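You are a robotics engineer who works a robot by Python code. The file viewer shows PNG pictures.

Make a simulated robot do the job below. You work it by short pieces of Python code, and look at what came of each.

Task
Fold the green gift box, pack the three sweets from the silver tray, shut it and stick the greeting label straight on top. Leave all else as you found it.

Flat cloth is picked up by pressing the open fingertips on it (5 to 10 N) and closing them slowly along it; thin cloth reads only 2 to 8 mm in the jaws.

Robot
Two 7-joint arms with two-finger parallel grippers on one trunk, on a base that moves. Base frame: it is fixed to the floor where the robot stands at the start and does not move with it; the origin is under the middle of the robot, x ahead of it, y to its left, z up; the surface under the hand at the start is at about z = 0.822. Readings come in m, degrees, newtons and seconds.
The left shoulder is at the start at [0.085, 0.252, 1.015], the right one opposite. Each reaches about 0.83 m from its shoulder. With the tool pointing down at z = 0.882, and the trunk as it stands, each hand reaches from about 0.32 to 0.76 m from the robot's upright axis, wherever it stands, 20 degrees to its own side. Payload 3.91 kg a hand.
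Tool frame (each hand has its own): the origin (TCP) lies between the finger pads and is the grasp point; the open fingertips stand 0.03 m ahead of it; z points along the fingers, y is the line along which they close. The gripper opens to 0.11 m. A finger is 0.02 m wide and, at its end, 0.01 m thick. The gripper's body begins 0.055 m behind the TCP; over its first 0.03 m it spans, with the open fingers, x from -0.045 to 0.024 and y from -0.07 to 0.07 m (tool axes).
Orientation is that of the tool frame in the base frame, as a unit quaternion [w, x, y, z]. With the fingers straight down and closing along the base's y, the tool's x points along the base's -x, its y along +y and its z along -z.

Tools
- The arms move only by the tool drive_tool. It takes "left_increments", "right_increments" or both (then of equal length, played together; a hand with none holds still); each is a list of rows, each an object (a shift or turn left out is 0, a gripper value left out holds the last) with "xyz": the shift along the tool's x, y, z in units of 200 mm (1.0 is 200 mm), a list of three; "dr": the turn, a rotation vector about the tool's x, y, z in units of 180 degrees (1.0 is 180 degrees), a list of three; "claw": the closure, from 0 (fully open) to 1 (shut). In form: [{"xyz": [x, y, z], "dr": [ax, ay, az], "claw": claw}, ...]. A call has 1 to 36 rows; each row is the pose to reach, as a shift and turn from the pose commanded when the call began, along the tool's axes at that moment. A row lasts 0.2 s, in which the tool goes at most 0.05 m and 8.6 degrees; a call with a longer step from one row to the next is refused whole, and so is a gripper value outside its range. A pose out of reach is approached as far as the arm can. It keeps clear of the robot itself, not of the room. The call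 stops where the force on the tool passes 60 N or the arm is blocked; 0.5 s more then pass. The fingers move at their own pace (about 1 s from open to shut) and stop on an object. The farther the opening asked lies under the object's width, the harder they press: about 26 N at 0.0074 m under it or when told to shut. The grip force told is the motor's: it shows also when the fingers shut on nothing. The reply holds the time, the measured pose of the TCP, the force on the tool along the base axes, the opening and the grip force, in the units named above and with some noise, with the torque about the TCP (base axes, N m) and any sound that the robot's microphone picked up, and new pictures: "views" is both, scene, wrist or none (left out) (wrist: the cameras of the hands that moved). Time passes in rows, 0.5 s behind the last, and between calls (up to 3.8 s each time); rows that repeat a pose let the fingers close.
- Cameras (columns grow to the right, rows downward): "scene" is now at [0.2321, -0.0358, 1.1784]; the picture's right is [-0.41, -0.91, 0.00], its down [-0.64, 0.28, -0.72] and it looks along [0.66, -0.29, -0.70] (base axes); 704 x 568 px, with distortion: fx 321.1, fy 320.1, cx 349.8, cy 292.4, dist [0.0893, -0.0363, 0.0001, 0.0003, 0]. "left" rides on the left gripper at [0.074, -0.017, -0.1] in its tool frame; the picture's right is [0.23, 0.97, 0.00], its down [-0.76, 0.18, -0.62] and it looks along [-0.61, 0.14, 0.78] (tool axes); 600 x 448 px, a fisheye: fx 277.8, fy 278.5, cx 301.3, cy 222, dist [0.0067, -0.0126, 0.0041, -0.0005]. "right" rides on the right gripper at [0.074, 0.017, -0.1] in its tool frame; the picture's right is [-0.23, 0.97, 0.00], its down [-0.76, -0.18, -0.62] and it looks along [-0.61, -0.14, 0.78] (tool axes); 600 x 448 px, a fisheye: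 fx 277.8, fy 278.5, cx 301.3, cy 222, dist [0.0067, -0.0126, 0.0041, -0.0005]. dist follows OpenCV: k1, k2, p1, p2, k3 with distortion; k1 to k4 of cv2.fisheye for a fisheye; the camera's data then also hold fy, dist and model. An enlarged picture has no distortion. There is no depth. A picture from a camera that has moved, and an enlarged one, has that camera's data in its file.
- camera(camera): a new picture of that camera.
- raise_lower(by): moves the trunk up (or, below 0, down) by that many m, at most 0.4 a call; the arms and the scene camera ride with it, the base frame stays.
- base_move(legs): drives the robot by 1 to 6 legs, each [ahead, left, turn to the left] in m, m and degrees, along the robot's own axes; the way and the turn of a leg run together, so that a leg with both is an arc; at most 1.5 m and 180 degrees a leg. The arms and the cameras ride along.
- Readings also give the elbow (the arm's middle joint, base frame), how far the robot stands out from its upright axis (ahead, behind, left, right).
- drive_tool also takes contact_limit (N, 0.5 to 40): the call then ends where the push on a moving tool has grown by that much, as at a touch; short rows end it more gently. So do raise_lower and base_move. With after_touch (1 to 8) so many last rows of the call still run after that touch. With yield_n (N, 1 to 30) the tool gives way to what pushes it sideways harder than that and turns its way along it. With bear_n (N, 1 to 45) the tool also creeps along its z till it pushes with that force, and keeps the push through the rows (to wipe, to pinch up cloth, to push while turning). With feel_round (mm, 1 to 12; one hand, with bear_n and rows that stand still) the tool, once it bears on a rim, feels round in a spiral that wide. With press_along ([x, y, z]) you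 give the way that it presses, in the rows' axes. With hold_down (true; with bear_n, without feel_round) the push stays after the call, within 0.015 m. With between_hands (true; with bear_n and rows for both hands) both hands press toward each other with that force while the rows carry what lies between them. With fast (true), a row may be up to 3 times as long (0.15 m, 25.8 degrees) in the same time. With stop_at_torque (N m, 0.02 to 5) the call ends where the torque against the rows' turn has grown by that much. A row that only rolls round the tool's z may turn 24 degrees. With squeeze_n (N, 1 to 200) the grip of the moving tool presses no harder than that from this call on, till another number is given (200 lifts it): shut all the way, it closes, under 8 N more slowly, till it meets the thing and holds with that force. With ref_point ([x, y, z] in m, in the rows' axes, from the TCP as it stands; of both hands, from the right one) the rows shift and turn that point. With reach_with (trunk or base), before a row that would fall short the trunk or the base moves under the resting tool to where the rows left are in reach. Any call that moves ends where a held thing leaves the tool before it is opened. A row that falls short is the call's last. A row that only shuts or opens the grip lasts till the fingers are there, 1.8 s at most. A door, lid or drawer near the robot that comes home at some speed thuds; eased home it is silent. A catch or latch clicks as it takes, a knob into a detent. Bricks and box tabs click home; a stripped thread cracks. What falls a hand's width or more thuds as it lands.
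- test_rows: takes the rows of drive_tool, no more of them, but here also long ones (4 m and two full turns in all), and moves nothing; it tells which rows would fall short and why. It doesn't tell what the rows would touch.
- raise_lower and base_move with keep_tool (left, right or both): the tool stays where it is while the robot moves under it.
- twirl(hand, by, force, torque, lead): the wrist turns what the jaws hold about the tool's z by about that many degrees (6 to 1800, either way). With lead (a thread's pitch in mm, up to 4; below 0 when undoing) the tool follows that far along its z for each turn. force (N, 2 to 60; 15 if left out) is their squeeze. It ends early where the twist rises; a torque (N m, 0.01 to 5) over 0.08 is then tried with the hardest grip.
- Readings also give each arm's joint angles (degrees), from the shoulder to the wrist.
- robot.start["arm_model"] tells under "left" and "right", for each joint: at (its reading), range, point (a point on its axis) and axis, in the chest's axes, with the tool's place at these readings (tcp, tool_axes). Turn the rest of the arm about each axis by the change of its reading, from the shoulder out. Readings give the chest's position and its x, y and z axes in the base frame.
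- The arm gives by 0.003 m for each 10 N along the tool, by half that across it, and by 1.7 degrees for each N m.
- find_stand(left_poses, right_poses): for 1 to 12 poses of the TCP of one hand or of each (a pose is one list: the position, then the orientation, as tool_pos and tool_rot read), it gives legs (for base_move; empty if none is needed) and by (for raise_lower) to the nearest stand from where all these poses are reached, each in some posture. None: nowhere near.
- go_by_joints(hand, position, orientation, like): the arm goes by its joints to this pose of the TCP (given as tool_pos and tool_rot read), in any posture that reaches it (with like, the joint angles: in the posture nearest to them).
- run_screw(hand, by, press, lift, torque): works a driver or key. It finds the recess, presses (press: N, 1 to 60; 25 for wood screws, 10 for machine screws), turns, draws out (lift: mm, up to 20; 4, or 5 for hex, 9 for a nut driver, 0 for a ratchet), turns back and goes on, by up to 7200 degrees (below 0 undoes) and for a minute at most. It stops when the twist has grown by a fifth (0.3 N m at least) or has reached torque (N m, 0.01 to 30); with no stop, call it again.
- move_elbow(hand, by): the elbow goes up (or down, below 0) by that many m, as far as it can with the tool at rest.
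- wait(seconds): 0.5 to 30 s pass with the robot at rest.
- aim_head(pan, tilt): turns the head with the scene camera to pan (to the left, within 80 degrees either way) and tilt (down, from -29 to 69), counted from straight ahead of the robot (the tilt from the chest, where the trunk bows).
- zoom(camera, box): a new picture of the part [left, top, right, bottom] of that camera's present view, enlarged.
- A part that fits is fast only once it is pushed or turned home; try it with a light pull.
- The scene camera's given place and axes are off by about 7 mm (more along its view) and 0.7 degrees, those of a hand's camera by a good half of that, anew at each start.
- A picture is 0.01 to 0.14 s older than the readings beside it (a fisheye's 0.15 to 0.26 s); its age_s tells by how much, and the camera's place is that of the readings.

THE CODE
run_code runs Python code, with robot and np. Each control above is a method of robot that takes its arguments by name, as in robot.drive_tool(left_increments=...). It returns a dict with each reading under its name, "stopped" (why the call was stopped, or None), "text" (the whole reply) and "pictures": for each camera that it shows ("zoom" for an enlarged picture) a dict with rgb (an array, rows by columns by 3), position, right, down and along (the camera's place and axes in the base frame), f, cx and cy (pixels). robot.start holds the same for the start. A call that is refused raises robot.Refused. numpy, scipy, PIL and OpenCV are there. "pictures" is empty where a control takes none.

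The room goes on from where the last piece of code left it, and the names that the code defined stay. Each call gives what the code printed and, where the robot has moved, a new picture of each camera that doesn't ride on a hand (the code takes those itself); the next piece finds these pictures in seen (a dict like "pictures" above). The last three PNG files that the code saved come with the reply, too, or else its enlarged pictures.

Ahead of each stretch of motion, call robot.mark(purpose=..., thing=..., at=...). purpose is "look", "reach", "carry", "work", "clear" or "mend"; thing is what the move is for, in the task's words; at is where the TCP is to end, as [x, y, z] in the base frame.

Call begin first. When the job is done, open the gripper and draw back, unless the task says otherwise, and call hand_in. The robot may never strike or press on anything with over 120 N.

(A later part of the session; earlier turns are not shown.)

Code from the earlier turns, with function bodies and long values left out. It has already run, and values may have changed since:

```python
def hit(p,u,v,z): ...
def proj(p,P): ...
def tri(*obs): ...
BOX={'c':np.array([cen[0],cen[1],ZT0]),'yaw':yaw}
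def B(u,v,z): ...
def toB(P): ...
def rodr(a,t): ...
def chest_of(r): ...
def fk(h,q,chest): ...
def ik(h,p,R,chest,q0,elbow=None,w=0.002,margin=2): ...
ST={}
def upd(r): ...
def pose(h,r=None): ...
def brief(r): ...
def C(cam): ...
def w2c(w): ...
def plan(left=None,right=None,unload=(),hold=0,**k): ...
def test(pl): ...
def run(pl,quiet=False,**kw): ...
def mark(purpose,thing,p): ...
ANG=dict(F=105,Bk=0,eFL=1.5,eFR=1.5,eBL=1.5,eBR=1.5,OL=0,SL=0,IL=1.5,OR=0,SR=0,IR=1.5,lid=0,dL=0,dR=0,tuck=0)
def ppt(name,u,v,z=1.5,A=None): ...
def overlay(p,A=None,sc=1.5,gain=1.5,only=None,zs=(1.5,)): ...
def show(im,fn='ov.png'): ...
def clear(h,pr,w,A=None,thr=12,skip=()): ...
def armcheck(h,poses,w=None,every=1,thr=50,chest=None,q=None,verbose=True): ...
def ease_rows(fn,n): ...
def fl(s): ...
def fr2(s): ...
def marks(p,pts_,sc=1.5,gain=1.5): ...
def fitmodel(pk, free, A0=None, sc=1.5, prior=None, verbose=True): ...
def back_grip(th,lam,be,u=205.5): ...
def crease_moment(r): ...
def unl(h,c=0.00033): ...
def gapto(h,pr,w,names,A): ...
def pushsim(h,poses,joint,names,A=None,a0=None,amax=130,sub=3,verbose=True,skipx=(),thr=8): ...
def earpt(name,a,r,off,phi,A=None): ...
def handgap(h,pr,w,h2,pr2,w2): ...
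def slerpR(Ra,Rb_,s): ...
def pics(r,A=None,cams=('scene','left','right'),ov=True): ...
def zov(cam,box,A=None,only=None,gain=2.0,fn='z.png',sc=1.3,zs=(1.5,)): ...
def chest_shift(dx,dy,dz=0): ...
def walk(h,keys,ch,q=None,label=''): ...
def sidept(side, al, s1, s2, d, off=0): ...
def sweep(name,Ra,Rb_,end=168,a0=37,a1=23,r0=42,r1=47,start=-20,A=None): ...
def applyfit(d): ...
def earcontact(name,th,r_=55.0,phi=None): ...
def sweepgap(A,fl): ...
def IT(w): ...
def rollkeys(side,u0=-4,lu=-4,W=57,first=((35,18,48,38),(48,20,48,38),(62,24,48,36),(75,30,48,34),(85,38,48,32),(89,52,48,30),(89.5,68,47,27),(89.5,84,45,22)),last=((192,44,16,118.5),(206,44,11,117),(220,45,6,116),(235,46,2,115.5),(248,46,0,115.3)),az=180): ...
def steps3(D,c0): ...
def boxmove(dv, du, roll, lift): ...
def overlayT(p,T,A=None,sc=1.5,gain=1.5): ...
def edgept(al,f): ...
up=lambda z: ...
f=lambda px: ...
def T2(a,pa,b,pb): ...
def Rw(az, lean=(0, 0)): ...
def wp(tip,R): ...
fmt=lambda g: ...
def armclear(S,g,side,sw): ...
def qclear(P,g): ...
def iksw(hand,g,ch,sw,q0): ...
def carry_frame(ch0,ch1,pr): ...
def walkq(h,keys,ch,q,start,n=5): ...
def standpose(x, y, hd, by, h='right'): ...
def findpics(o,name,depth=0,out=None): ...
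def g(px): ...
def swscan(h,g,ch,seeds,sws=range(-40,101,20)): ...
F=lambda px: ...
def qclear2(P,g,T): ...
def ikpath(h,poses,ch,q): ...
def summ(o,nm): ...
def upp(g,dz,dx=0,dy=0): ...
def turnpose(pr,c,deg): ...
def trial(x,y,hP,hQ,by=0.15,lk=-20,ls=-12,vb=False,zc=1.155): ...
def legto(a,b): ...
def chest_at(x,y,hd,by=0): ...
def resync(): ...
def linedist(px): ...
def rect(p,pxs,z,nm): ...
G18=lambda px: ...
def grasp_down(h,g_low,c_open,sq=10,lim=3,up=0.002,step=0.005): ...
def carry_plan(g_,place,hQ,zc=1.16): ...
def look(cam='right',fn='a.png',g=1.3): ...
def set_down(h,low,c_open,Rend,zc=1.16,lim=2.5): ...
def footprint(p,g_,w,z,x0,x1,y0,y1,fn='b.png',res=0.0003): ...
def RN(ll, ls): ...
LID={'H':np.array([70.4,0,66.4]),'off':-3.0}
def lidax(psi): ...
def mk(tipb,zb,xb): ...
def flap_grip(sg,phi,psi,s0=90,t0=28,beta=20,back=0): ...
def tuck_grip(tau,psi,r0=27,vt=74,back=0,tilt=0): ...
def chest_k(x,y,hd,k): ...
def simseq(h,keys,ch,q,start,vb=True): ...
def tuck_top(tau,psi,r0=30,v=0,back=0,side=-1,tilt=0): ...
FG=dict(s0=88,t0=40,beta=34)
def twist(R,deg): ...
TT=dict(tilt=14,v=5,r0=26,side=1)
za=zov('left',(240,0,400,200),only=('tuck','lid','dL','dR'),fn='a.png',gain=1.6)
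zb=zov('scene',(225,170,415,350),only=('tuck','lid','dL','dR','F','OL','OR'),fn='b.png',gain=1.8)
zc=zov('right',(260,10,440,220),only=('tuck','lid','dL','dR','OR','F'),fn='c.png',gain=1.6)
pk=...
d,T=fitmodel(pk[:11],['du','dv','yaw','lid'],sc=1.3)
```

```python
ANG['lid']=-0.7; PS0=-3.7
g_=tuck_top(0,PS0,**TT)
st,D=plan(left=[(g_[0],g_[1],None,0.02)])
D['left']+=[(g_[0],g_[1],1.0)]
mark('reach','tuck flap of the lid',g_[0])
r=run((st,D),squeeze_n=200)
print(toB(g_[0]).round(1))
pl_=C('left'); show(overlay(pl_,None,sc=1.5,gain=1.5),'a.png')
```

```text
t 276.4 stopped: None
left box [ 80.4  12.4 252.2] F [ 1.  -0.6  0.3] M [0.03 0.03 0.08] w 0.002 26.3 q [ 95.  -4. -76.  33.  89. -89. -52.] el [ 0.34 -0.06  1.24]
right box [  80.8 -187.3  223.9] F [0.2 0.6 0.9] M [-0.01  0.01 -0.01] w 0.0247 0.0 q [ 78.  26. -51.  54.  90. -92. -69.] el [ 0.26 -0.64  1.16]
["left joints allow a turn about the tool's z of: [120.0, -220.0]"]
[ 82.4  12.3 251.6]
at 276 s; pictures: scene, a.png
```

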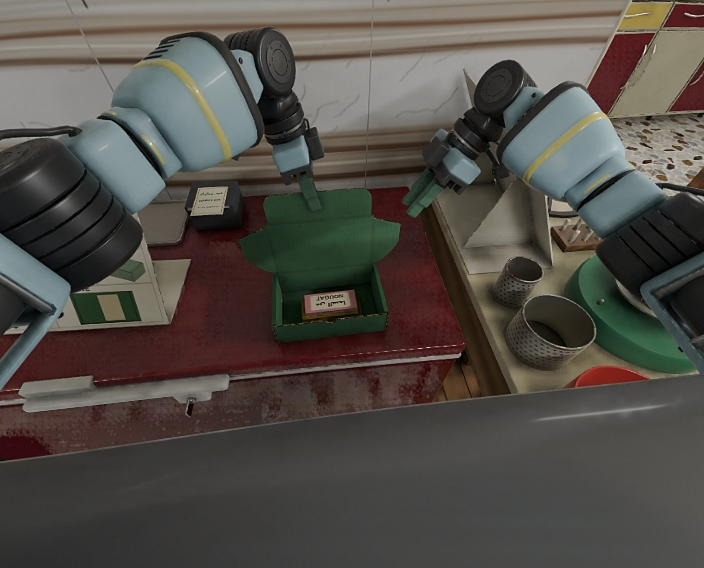

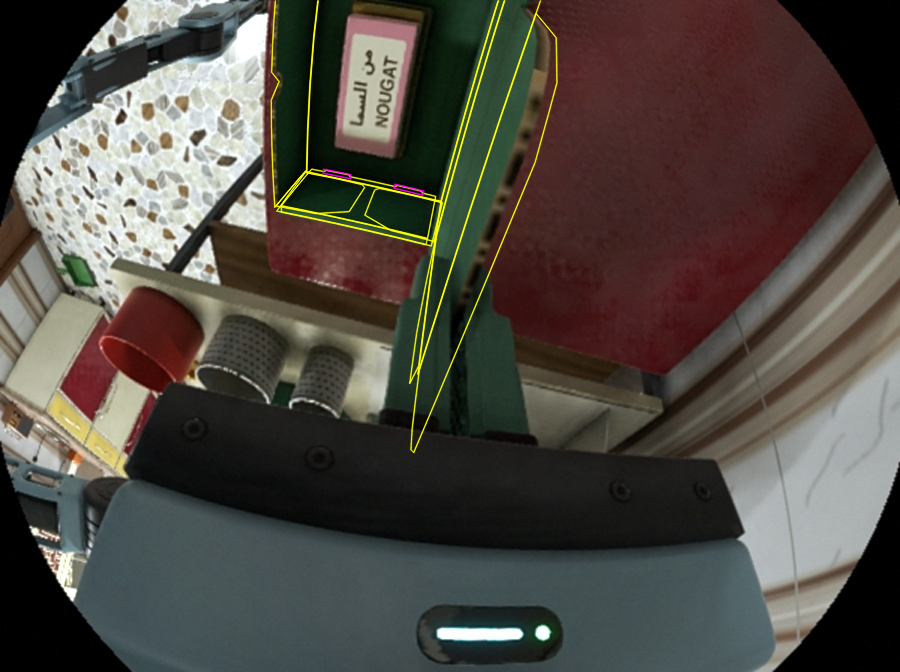

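```python
def follow(cur,ref,new):
    Rr=new[1]@ref[1].T; return (new[0]+Rr@(cur[0]-ref[0]),Rr@cur[1])
def prof_(a,b,step,e0=True,e1=True):
    n=int(np.ceil(abs(b-a)/step+0.5*e0+0.6*e1)); w=np.ones(n)
    if e0: w[0]=0.5
    if e1: w[-1]=0.4
    return a+(b-a)*np.cumsum(w)/w.sum()
cur=pose('left'); PS=-3.1; ref=tuck_top(0,PS,**TT)
ks=[]
for al in prof_(0,103,7.8):
    lean=8*min(1,al/28); ks.append((al-lean,PS+lean))
for al in prof_(103,51,7.8):
    lean=8*(al-45)/58; ks.append((al-lean,PS+lean))
D=[follow(cur,ref,tuck_top(t_,p_,**TT))+(1.0,) for t_,p_ in ks]
pl=({'left':cur},{'left':D}); test(pl); armcheck('left',D,w=3,every=3,thr=30)
print([clear('left',pr,3,{'lid':p_+3,'tuck':t_},thr=12,skip=('tuck',)) for pr,(t_,p_) in zip(D,ks)][12:16])
print([clear('right',pose('right'),24,{'lid':p_+3,'tuck':t_},thr=25) for pr,(t_,p_) in zip(D,ks)][12:16])
```

```text
23 rows: every row is in reach
0 [ 94.   1. -76.  46.  87. -86. -46.] err 0.000 0.0 el [ 0.34 -0.03  1.23] {'box:F+': -6}
3 [ 91.  15. -81.  84.  67. -75. -23.] err 0.000 0.0 el [0.34 0.05 1.21] {'box:f+': 18}
6 [ 87.  20. -87. 102.  37. -71.  -7.] err 0.000 0.0 el [0.33 0.08 1.19] {}
9 [ 80.  21. -94. 108.   2. -73.   4.] err 0.000 0.0 el [0.32 0.08 1.15] {}
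12 [  74.   19. -103.  102.  -31.  -76.   15.] err 0.000 0.0 el [0.31 0.07 1.11] {}
15 [  72.   18. -106.   98.  -39.  -77.   18.] err 0.000 0.0 el [0.31 0.07 1.1 ] {}
18 [ 79.  20. -98. 106.  -6. -73.   8.] err 0.000 0.0 el [0.32 0.08 1.14] {}
21 [ 86.  20. -90. 101.  29. -69.  -4.] err 0.000 0.0 el [0.33 0.08 1.19] {'box:f+': 17}
22 [ 87.  20. -89. 100.  34. -69.  -6.] err 0.000 0.0 el [0.33 0.07 1.19] {'box:f+': 14}
[{}, {}, {}, {}]
[{}, {}, {}, {}]
at 276 s; pictures: scene
```

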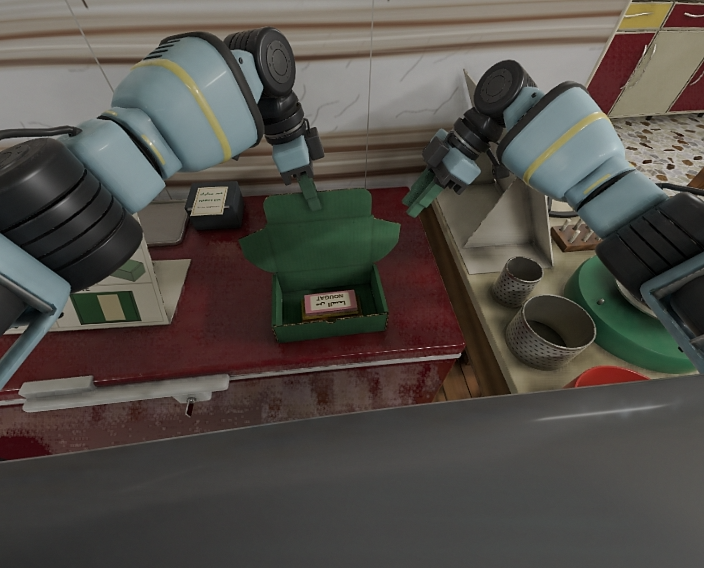

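```python
mark('work','tuck flap of the lid',D[-1][0])
r=run(pl)
ANG['tuck']=ks[-1][0]; ANG['lid']=ks[-1][1]+3
PP=pics(r)
```

```text
t 281.4 stopped: None
left box [ 34.8  12.5 235.6] F [-0.3 -0.3  6. ] M [ 0.   -0.18  0.04] w 0.002 25.9 q [ 92.  20. -94. 100.  36. -65.  -2.] el [0.34 0.07 1.21]
right box [  80.4 -187.3  223.4] F [-0.4 -0.4 -1. ] M [0.01 0.01 0.02] w 0.0247 0.0 q [ 78.  26. -51.  54.  90. -92. -69.] el [ 0.26 -0.64  1.16]
["left joints allow a turn about the tool's z of: [220.0, -230.0]"]
at 281 s; pictures: scene, scene.png, left.png, right.png
```

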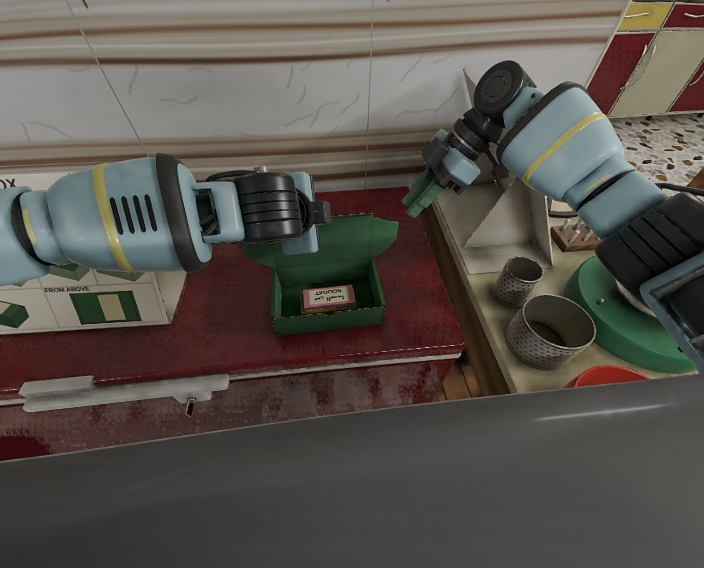

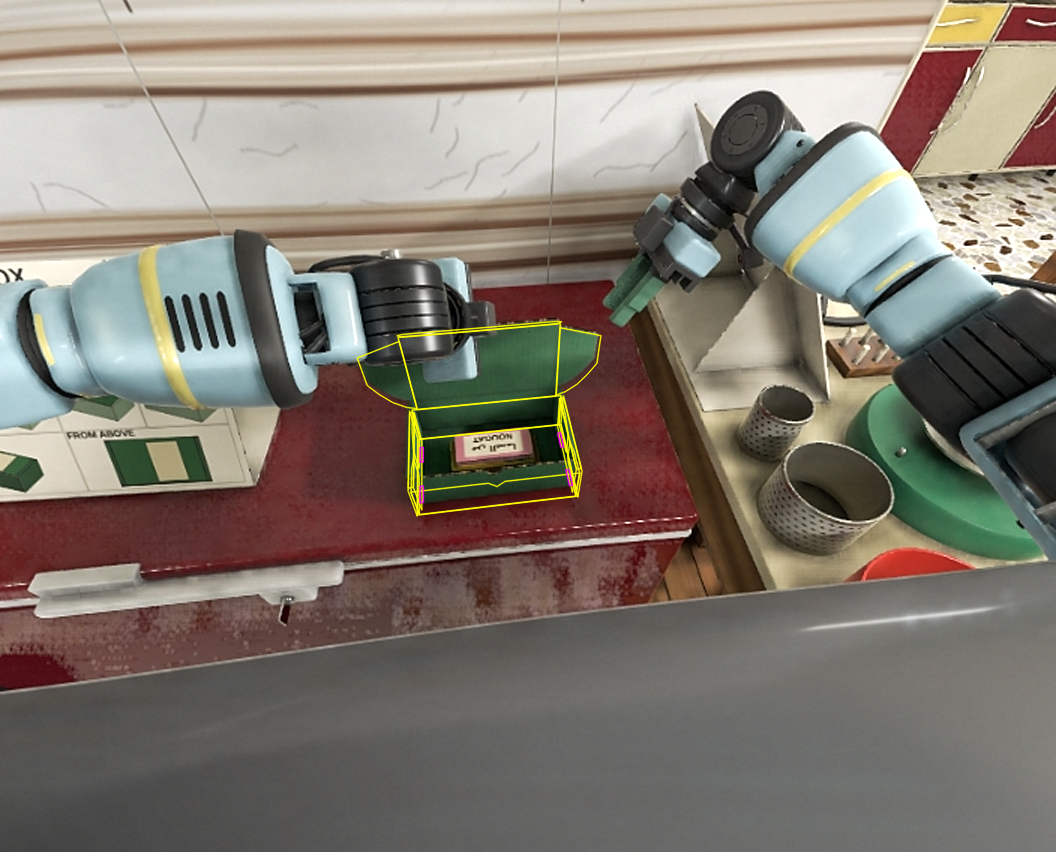

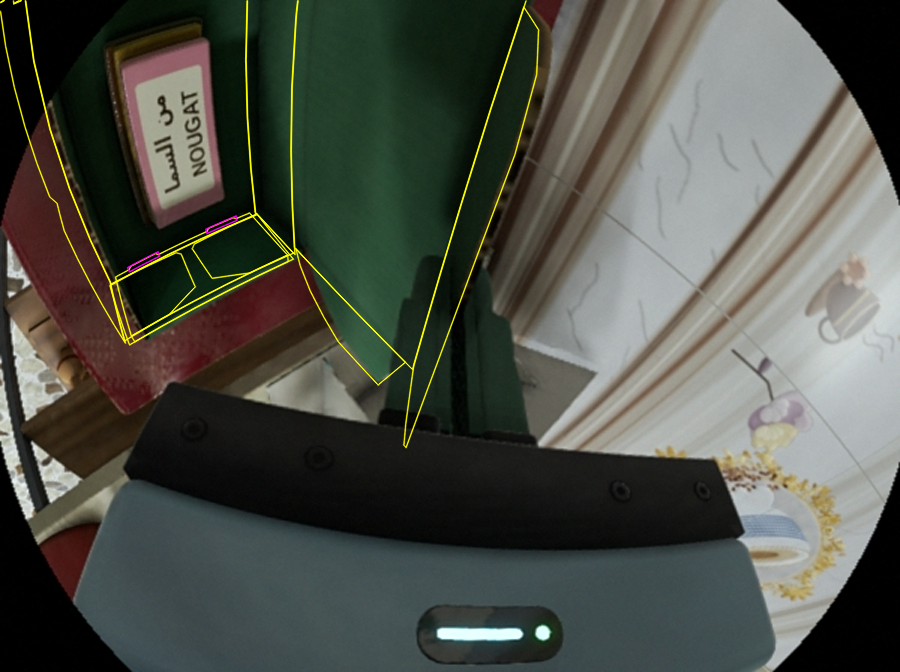

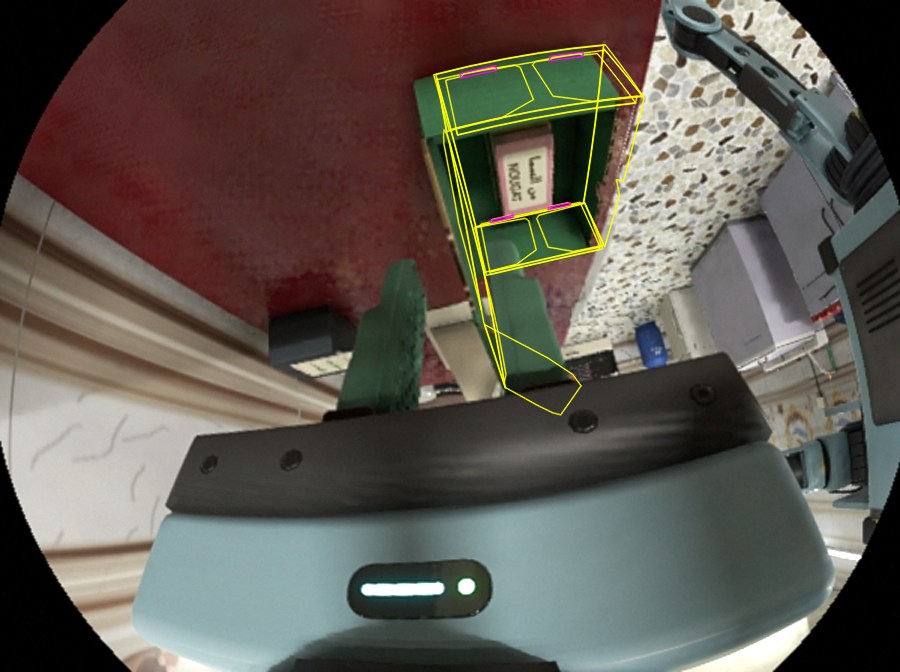

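```python
zb=zov('scene',(225,170,415,350),only=('lid','dL','dR','F'),fn='b.png',gain=1.8)
zc=zov('right',(250,10,430,220),only=('lid','dR','OR','F'),fn='c.png',gain=1.6)
```

```text
at 281 s; pictures: b.png, c.png
```

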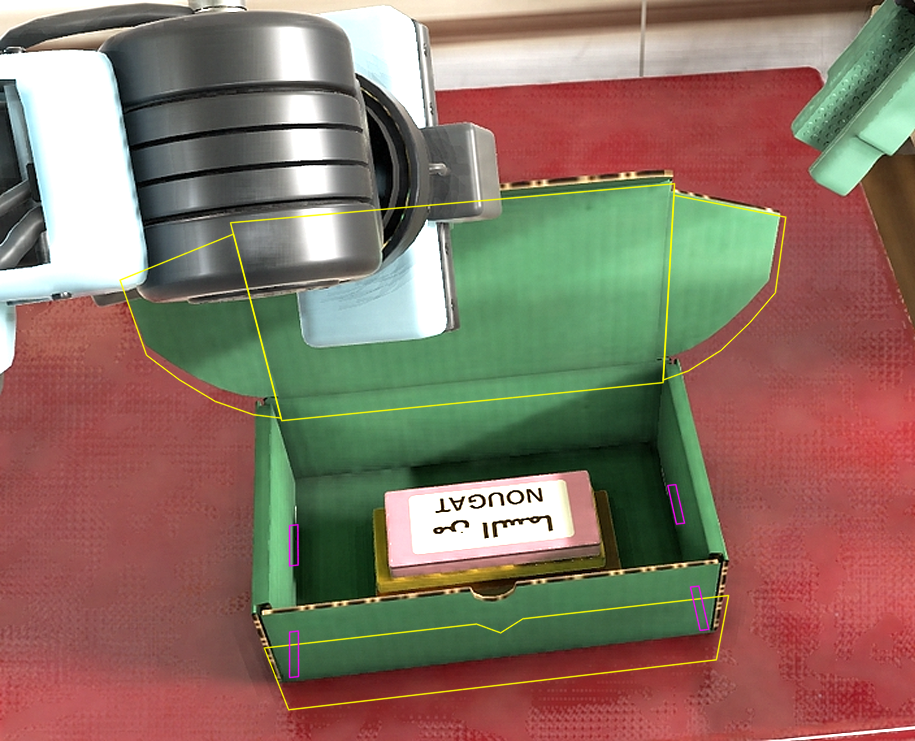

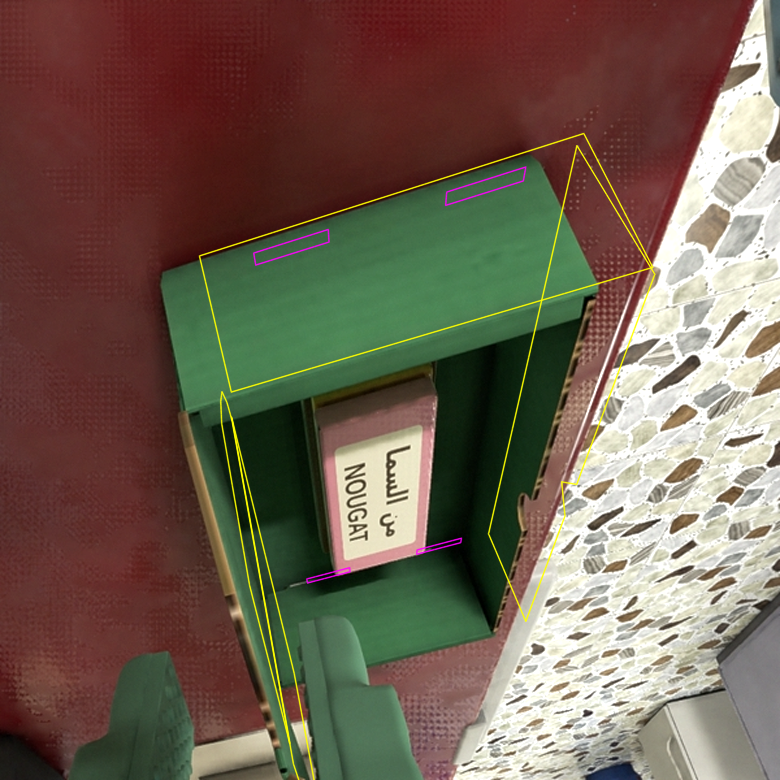

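```python
pk=[(zb,'dR',(237,-158.5,3),(779,214)),(zb,'F',(-132,110,1.5),(263,612)),(zb,'F',(-132,-110,1.5),(719,561)),(zb,'F',(-121,0,1.5),(493,597)),
    (zc,'OR',(68.5,-113.3,0),(162,273)),(zc,'OR',(-68.5,-113.3,0),(536,156)),(zc,'dR',(237,-158.5,1.5),(231,597)),(zc,'F',(-132,110,1.5),(497,632))]
d,T=fitmodel(pk,['du','dv','yaw','lid'],sc=1.3); applyfit(d)
cur=pose('left'); bdir=-cur[1][:,2]
fL=flap_grip(1,0,-1,back=52,**FG); fR=flap_grip(-1,0,-1,back=52,**FG)
st,D=plan(left=[(cur[0]+bdir*0.05,cur[1],None,0.03),(B(20,125,275),slerpR(cur[1],fL[1],0.5),w2c(30)),(B(70,180,240),slerpR(cur[1],fL[1],0.9),w2c(26)),(fL[0],fL[1])],v=0.04,a=8)
D['left']=[(cur[0],cur[1],w2c(30))]+[(p_,R_,w2c(30) if i<6 else w2c(26)) for i,(p_,R_,c) in enumerate(D['left'])]
test((st,D)); armcheck('left',D['left'],every=3,thr=10)
for li in (-1,6): print([clear('left',pr,28,{'lid':li,'tuck':45},thr=14) for pr in D['left']])
```

```text
{'du': 17.3, 'dv': 2.5, 'yaw': -0.1, 'lid': 7.3} max res mm 3.2
11 rows: every row is in reach
0 [ 92.  20. -94. 100.  36. -65.  -2.] err 0.000 0.0 el [0.34 0.07 1.22] {'box:f+': 5}
3 [ 95.  28. -91. 109.  46. -67.  -5.] err 0.000 0.0 el [0.33 0.12 1.24] {}
6 [ 93.  37. -83.  94.  83. -62. -36.] err 0.000 0.0 el [0.3  0.17 1.23] {}
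9 [ 88.  30. -75.  60. 106. -76. -64.] err 0.000 0.0 el [0.32 0.13 1.2 ] {}
10 [ 87.  28. -75.  55. 108. -78. -67.] err 0.000 0.0 el [0.32 0.12 1.2 ] {}
[{'tuck:f+': -6.4}, {'tuck:f+': -5.5}, {}, {}, {'tuck:f+': 13.3}, {}, {}, {}, {}, {}, {}]
[{'tuck:f+': 10.1}, {'tuck:f+': 10.3}, {'tuck:f+': 12.6}, {}, {'tuck:f-': 9.3}, {'tuck:f-': 11.4}, {}, {}, {}, {}, {}]
at 281 s; pictures: scene
```

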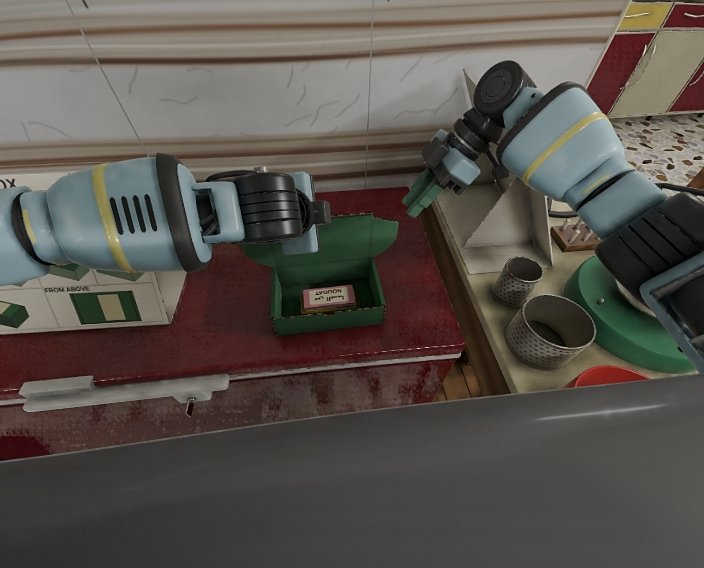

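```python
st,D=plan(left=[(cur[0]+bdir*0.055,cur[1],None,0.03),(B(10,125,287),slerpR(cur[1],fL[1],0.5)),(B(68,182,243),slerpR(cur[1],fL[1],0.9)),(fL[0],fL[1])],right=[(fR[0],fR[1],w2c(24))],v=0.04,a=8)
D['left']=[(cur[0],cur[1],w2c(36))]+[(p_,R_,w2c(36) if i<5 else w2c(24)) for i,(p_,R_,c) in enumerate(D['left'])]
D['right']=[st['right']+(w2c(24),)]+D['right']
mark('reach','dust flaps of the lid',fL[0])
r=run((st,D))
ANG['lid']=1; ANG['tuck']=45
PP=pics(r)
```

```text
t 284.8 stopped: None
left box [ 74.4 188.3 218.3] F [-0.3 -0.  -0.6] M [ 0.   -0.01  0.03] w 0.0244 0.0 q [ 88.  28. -77.  54. 109. -77. -68.] el [0.32 0.12 1.2 ]
right box [  73.9 -187.2  224.5] F [-0.2  0.4  0.1] M [0.01 0.   0.01] w 0.0247 0.0 q [ 78.  25. -51.  51.  89. -91. -70.] el [ 0.27 -0.63  1.16]
["left joints allow a turn about the tool's z of: [100.0, -250.0]", "right joints allow a turn about the tool's z of: [240.0, -100.0]"]
at 285 s; pictures: scene, scene.png, left.png, right.png
```

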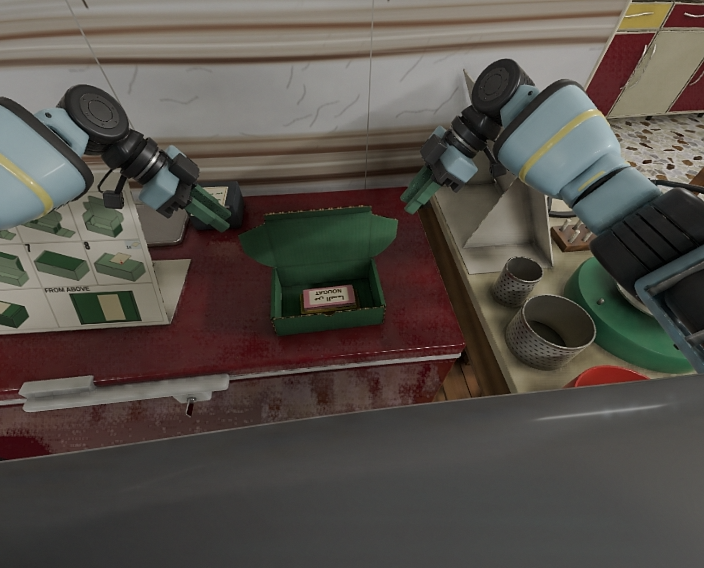

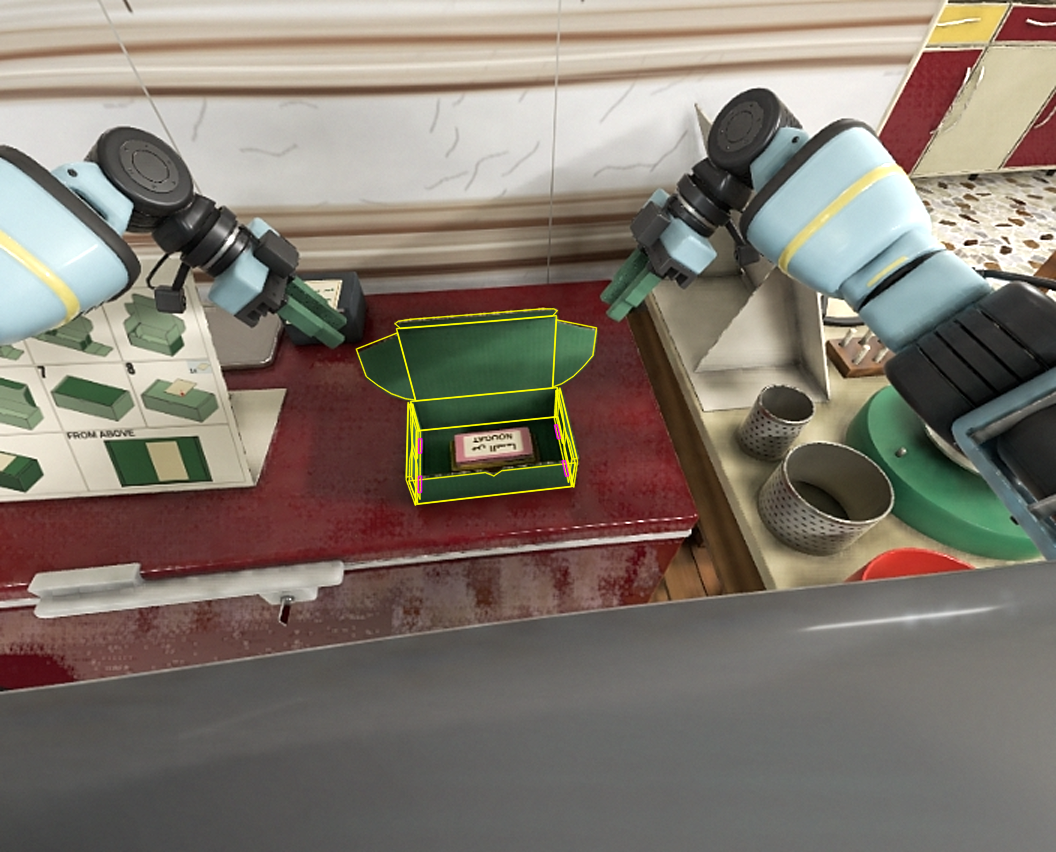

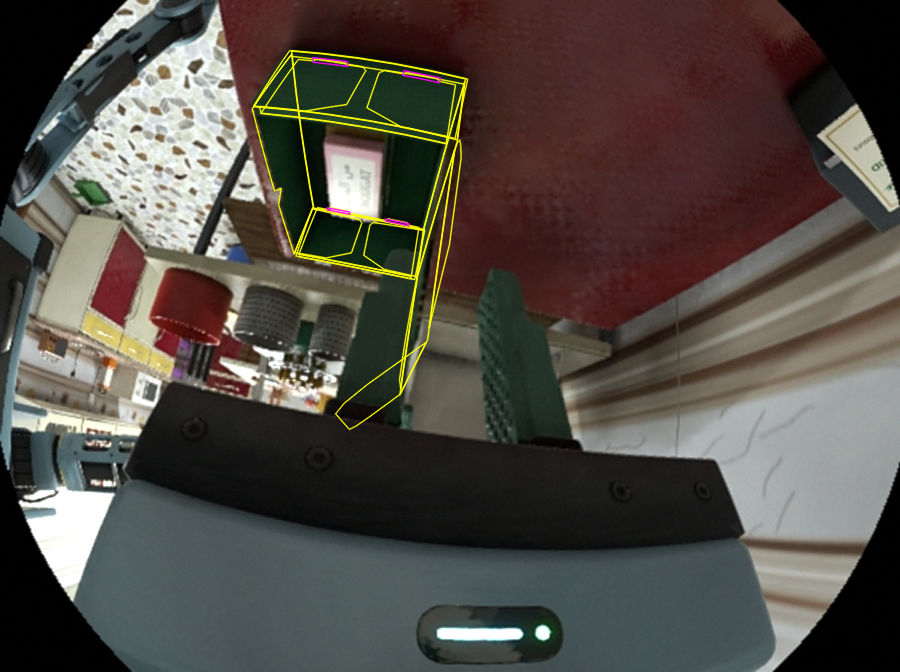

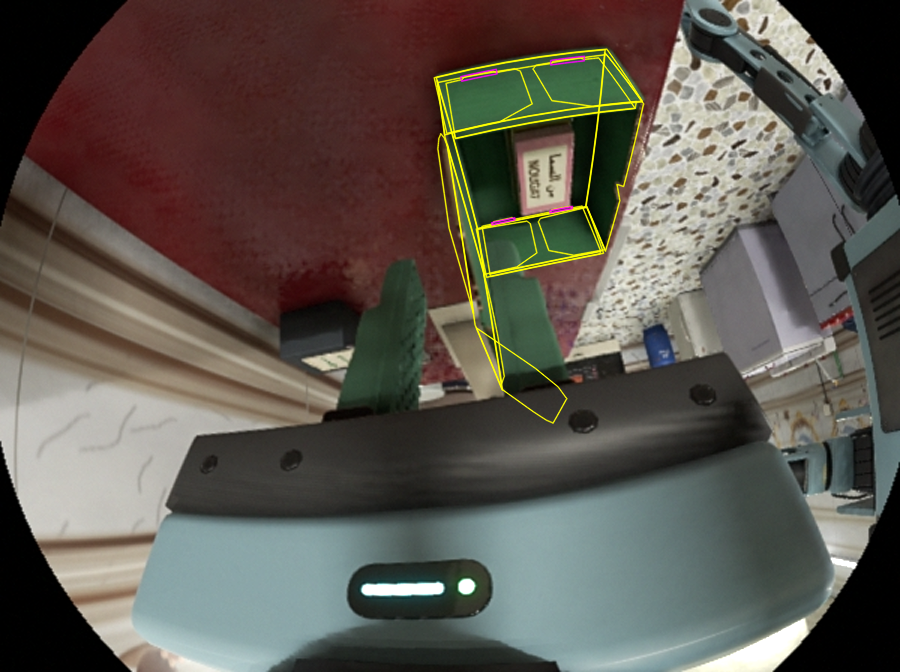

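```python
za=zov('left',(160,20,340,240),only=('lid','dL','OL','F'),fn='a.png',gain=2.6)
zb=zov('scene',(225,170,415,350),only=('tuck','lid','dL','dR','F'),fn='b.png',gain=1.8)
zc=zov('right',(265,20,445,240),only=('lid','dR','OR','F'),fn='c.png',gain=1.6)
```

```text
at 285 s; pictures: a.png, b.png, c.png
```

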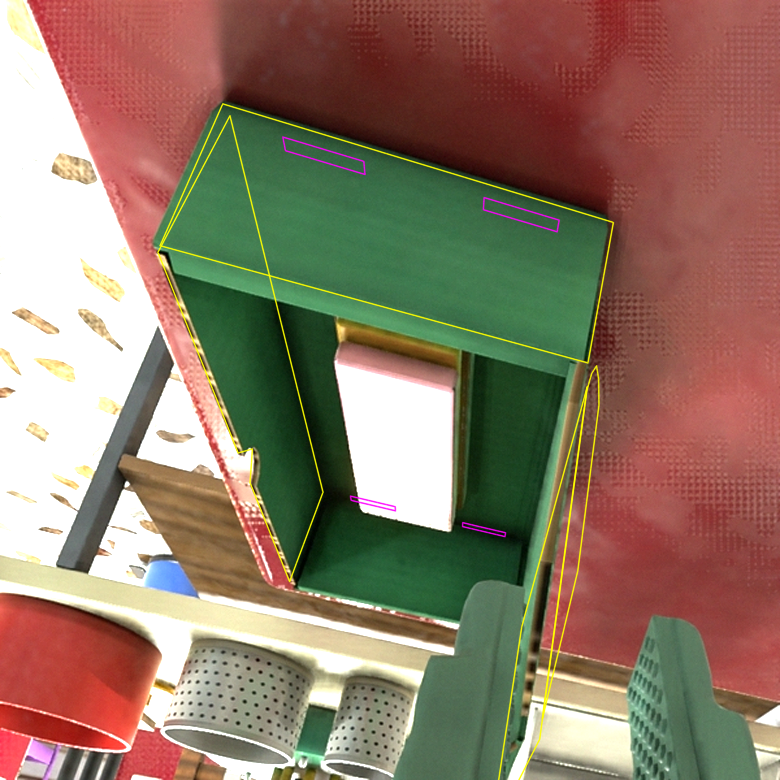

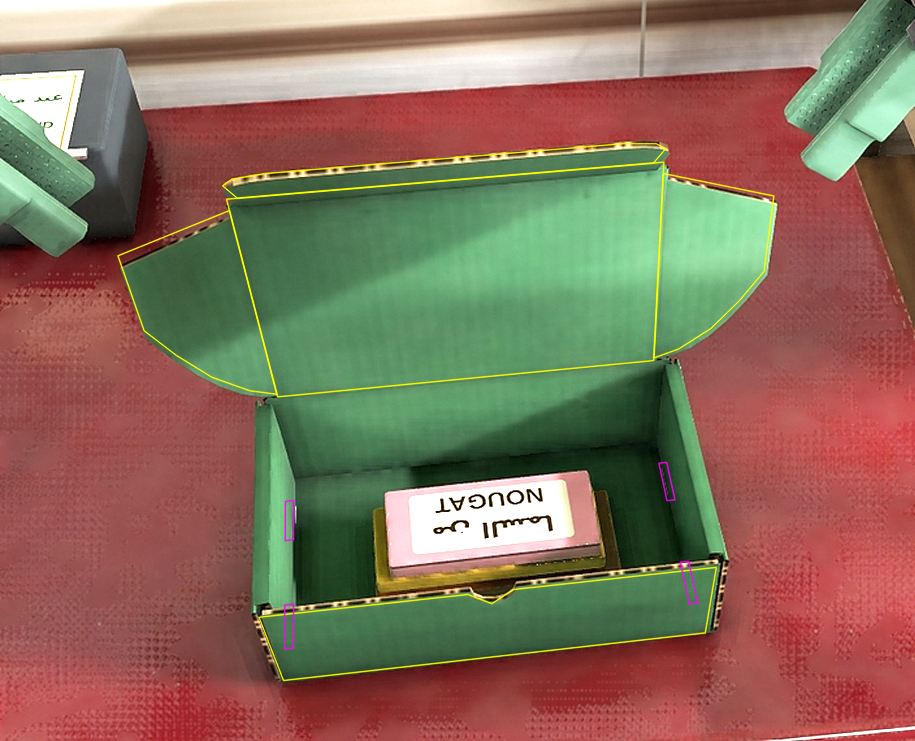

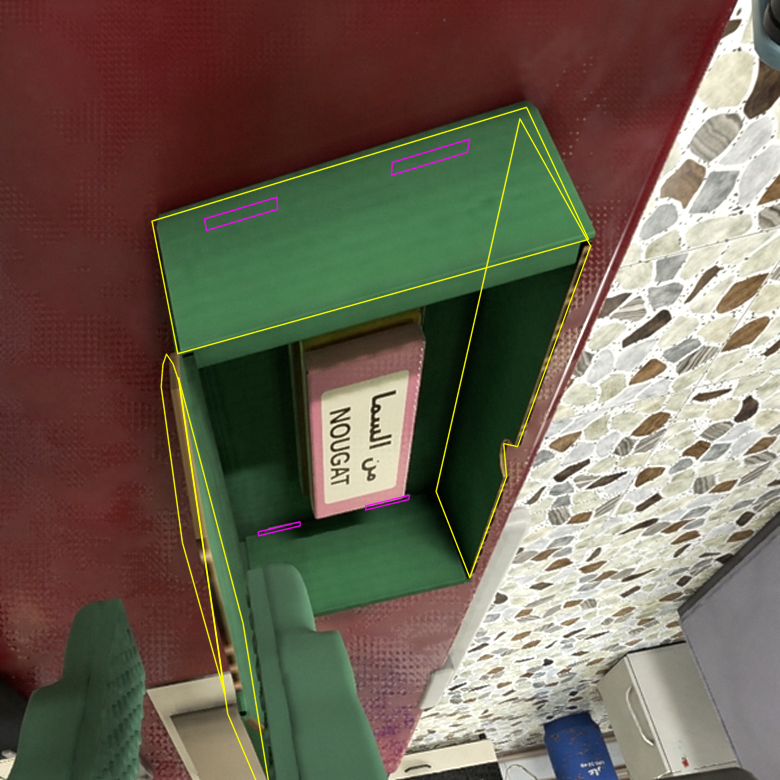

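```python
pk=[(za,'OL',(68.5,113.3,0),(611,220)),(za,'OL',(-68.5,113.3,0),(218,103)),(za,'dL',(237,158.5,1.5),(547,563)),(za,'F',(-132,-110,1.5),(293,586)),(za,'dL',(139,116,1.5),(579,366)),
    (zc,'OR',(68.5,-113.3,0),(155,219)),(zc,'OR',(-68.5,-113.3,0),(533,102)),(zc,'dR',(237,-158.5,1.5),(204,550)),(zc,'F',(-132,110,1.5),(472,580)),(zc,'dR',(139,-116,1.5),(174,355)),
    (zb,'dL',(237,158.5,3),(124,266)),(zb,'dR',(237,-158.5,3),(777,204)),(zb,'F',(-132,110,1.5),(263,612)),(zb,'F',(-132,-110,1.5),(719,561)),(zb,'lid',(132,102.5,3),(277,398)),(zb,'lid',(132,-102.5,3),(661,360))]
d,T=fitmodel(pk,['du','dv','yaw','Bk','lid','dL','dR','F'],sc=1.3)
d,T=fitmodel(pk[:10],['du','dv','yaw','Bk','lid','dL','dR'],sc=1.3)
d,T=fitmodel(pk[:10],['du','dv','yaw','Bk','lid'],sc=1.3)
applyfit(d)
show(overlay(za,None,sc=1.3,gain=2.6,only=('lid','dL','OL','F','Bk')),'a.png'); show(overlay(zc,None,sc=1.3,gain=1.6,only=('lid','dR','OR','F','Bk')),'c.png')
print(ppt('lid',132,0),ANG['Bk']+ANG['lid']-90)
```

```text
{'du': -1.2, 'dv': -1.0, 'yaw': 0.4, 'Bk': 86.1, 'lid': -1.0, 'dL': 13.6, 'dR': 11.6, 'F': 89.3} max res mm 4.6
{'du': -0.5, 'dv': -0.3, 'yaw': 0.3, 'Bk': 90.9, 'lid': 4.4, 'dL': -10.1, 'dR': -13.7} max res mm 3.9
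{'du': -0.5, 'dv': -0.2, 'yaw': 0.5, 'Bk': 88.9, 'lid': 1.0} max res mm 5.5
[68.2892  0.     66.4872] -0.16832385506441483
at 285 s; pictures: a.png, c.png
```

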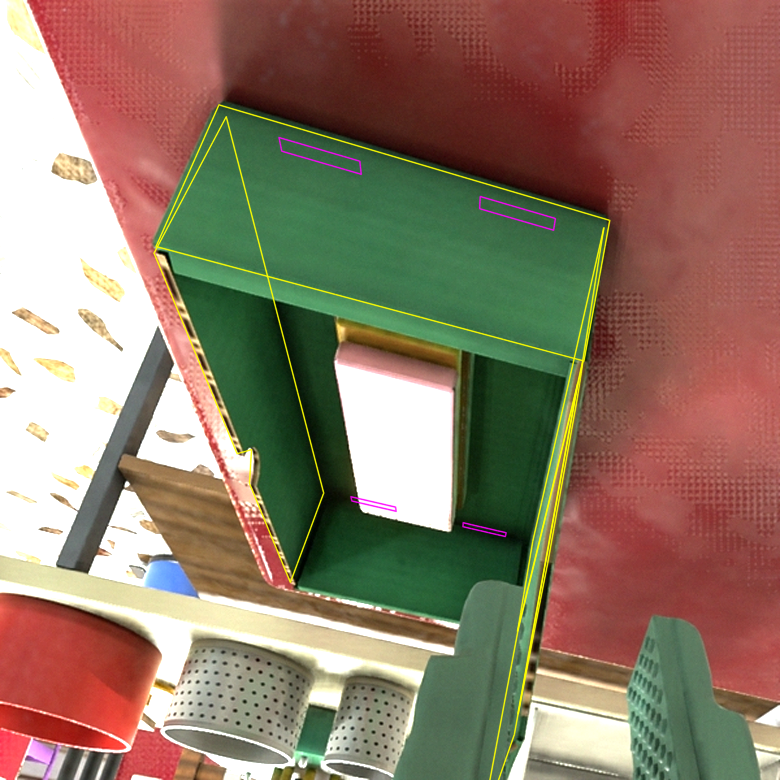

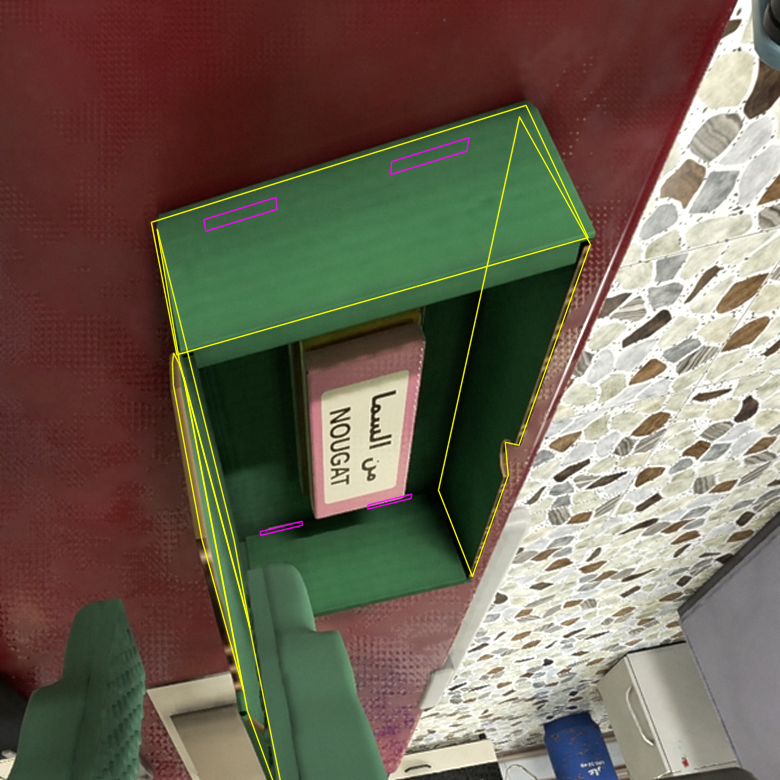

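```python
LID['H']=ppt('lid',132,0); PS=ANG['Bk']+ANG['lid']-90
ch=chest_of(ST['r']); q0=np.array(ST['r']['right_joint angles']); pr=pose('right')
P0=fk('right',q0,ch)[2]; S_=P0[1]; Wc=pr[0]-pr[1][:,2]*0.19; ax=(Wc-S_)/np.linalg.norm(Wc-S_)
for sw in (0,-20,-35,-50):
    E=S_+rodr(ax,np.radians(sw))@(P0[3]-S_); q=q0
    for k in range(3): q,e,er,P=ik('right',pr[0],pr[1],ch,q,elbow=E,w=0.0003)
    print('swivel',sw,'elbow',P[3].round(3),q.round(0))
    keys=[('pinch',[flap_grip(-1,0,PS,**FG)]),('fold',[flap_grip(-1,a,PS,**FG) for a in (25,50,75,95)]),('lower',[flap_grip(-1,95,a,**FG) for a in (15,30,44)]),('out',[flap_grip(-1,95,44,back=40,**FG)])]
    simseq('right',keys,ch,q,pr)
pS_=C('scene')
print('pot rim',tri((za,)+tuple((np.array((160,660))+0.5)/1.3-0.5),(za,)+tuple((np.array((160,660))+0.5)/1.3-0.5)) if 0 else '')
for z in (0.93,0.95,0.97): print(z,[hit(pS_,*px,z).round(3) for px in [(575,385),(605,366),(648,378)]])
```

```text
swivel 0 elbow [ 0.267 -0.632  1.165] [ 78.  25. -51.  52.  89. -91. -70.]
    right pinch [ 74.  23. -52.  53.  87. -85. -70.] el [ 0.26 -0.62  1.14] err 0.000 q6 -88..-85 {'card2:fore': 59}
    right fold [ 58.  20. -52.  99.  23. -95.  56.] el [ 0.23 -0.6   1.06] err 0.000 q6 -94..-71 {'cups:elbow': 32}
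    right lower [ 36.  29. -69. 108. -41. -71.  88.] el [ 0.12 -0.64  0.99] err 0.000 q6 -89..-70 {'cups:elbow': -40}
    right out [ 33.  30. -71. 115. -43. -76.  87.] el [ 0.1  -0.64  0.98] err 0.000 q6 -75..-75 {'table2:elbow': 59, 'cups:elbow': -43}
swivel -20 elbow [ 0.267 -0.648  1.199] [ 86.  29. -72.  52. 107. -82. -71.]
    right pinch [ 82.  27. -73.  53. 105. -76. -71.] el [ 0.27 -0.64  1.18] err 0.000 q6 -78..-76 {}
    right fold [ 76.  28. -77.  99.  38. -85.  73.] el [ 0.25 -0.64  1.14] err 0.000 q6 -84..-55 {}
    right lower [ 57.  31. -95. 108. -32. -83. 105.] el [ 0.19 -0.65  1.05] err 0.000 q6 -83..-82 {'cups:elbow': 28}
    right out [ 55.  33. -96. 115. -34. -88. 103.] el [ 0.18 -0.66  1.05] err 0.000 q6 -88..-88 {'cups:fore': 23}
swivel -35 elbow [ 0.268 -0.652  1.228] [ 93.  30. -89.  52. 121. -76. -74.]
    right pinch [ 89.  28. -90.  53. 119. -70. -74.] el [ 0.27 -0.64  1.21] err 0.000 q6 -72..-69 {}
    right fold [ 92.  29. -97.  99.  48. -74.  84.] el [ 0.27 -0.64  1.21] err 0.000 q6 -74..-43 {}
    right lower [  73.   28. -114.  108.  -22.  -90.  118.] el [ 0.24 -0.64  1.11] err 0.000 q6 -89..-76 {}
    right out [  72.   28. -116.  115.  -24.  -96.  117.] el [ 0.24 -0.64  1.11] err 0.000 q6 -96..-96 {}
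swivel -50 elbow [ 0.271 -0.65   1.254] [ 100.   30. -105.   52.  134.  -71.  -78.]
    right pinch [  96.   28. -105.   53.  133.  -65.  -78.] el [ 0.28 -0.64  1.23] err 0.000 q6 -67..-64 {}
    right fold [ 115.   20. -128.   99.   60.  -55.   99.] el [ 0.28 -0.6   1.32] err 0.000 q6 -54..-14 {}
    right lower [  92.   15. -139.  108.   -6.  -95.  141.] el [ 0.29 -0.58  1.19] err 0.000 q6 -95..-62 {}
    right out [  91.   15. -139.  115.   -6. -103.  140.] el [ 0.29 -0.58  1.19] err 0.000 q6 -102..-102 {}
pot rim 
0.93 [array([ 0.212, -0.635,  0.93 ]), array([ 0.232, -0.699,  0.93 ]), array([ 0.203, -0.748,  0.93 ])]
0.95 [array([ 0.207, -0.619,  0.95 ]), array([ 0.226, -0.681,  0.95 ]), array([ 0.198, -0.728,  0.95 ])]
0.97 [array([ 0.201, -0.604,  0.97 ]), array([ 0.22 , -0.663,  0.97 ]), array([ 0.193, -0.708,  0.97 ])]
at 285 s; pictures: none, as the robot has not moved
```

```python
gL=flap_grip(1,ANG['dL'],PS,**FG); gR=flap_grip(-1,0,PS,**FG)
mark('reach','dust flaps of the lid',gR[0])
r=upd(robot.move_elbow(hand='right',by=0.06)); brief(r)
st,D=plan(left=[(flap_grip(1,ANG['dL'],PS,back=30,**FG)+(None,0.02)),(gL[0],gL[1],None,0.02)],right=[(flap_grip(-1,0,PS,back=30,**FG)+(None,0.02)),(gR[0],gR[1],None,0.02)])
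r=run((st,D))
print(toB(gL[0]).round(1),toB(gR[0]).round(1))
PP=pics(r)
```

```text
t 286.3 stopped: None
left box [ 75.4 187.5 217.6] F [ 0.2 -0.7 -0.3] M [-0.03  0.03 -0.01] w 0.0244 0.1 q [ 89.  28. -79.  54. 111. -76. -68.] el [0.33 0.12 1.21]
right box [  73.2 -187.8  224.1] F [0.5 0.3 0.6] M [-0.01 -0.04 -0.03] w 0.0247 0.0 q [ 92.  30. -86.  52. 118. -77. -74.] el [ 0.27 -0.65  1.22]
t 287.6 stopped: None
left box [ 67.  158.9 182.2] F [-1.4 -0.4 -0.4] M [ 0.03 -0.02  0.  ] w 0.0244 0.0 q [ 85.  28. -80.  60. 107. -69. -62.] el [0.32 0.12 1.19]
right box [  69.7 -158.9  180.2] F [-0.8 -0.1 -0.1] M [-0.01 -0.03 -0.01] w 0.0247 0.0 q [ 88.  29. -86.  54. 116. -71. -73.] el [ 0.27 -0.64  1.2 ]
["left joints allow a turn about the tool's z of: [110.0, -240.0]", "right joints allow a turn about the tool's z of: [260.0, -100.0]"]
[ 66.6 159.2 179.4] [  68.6 -159.3  179.4]
at 288 s; pictures: scene, scene.png, left.png, right.png
```

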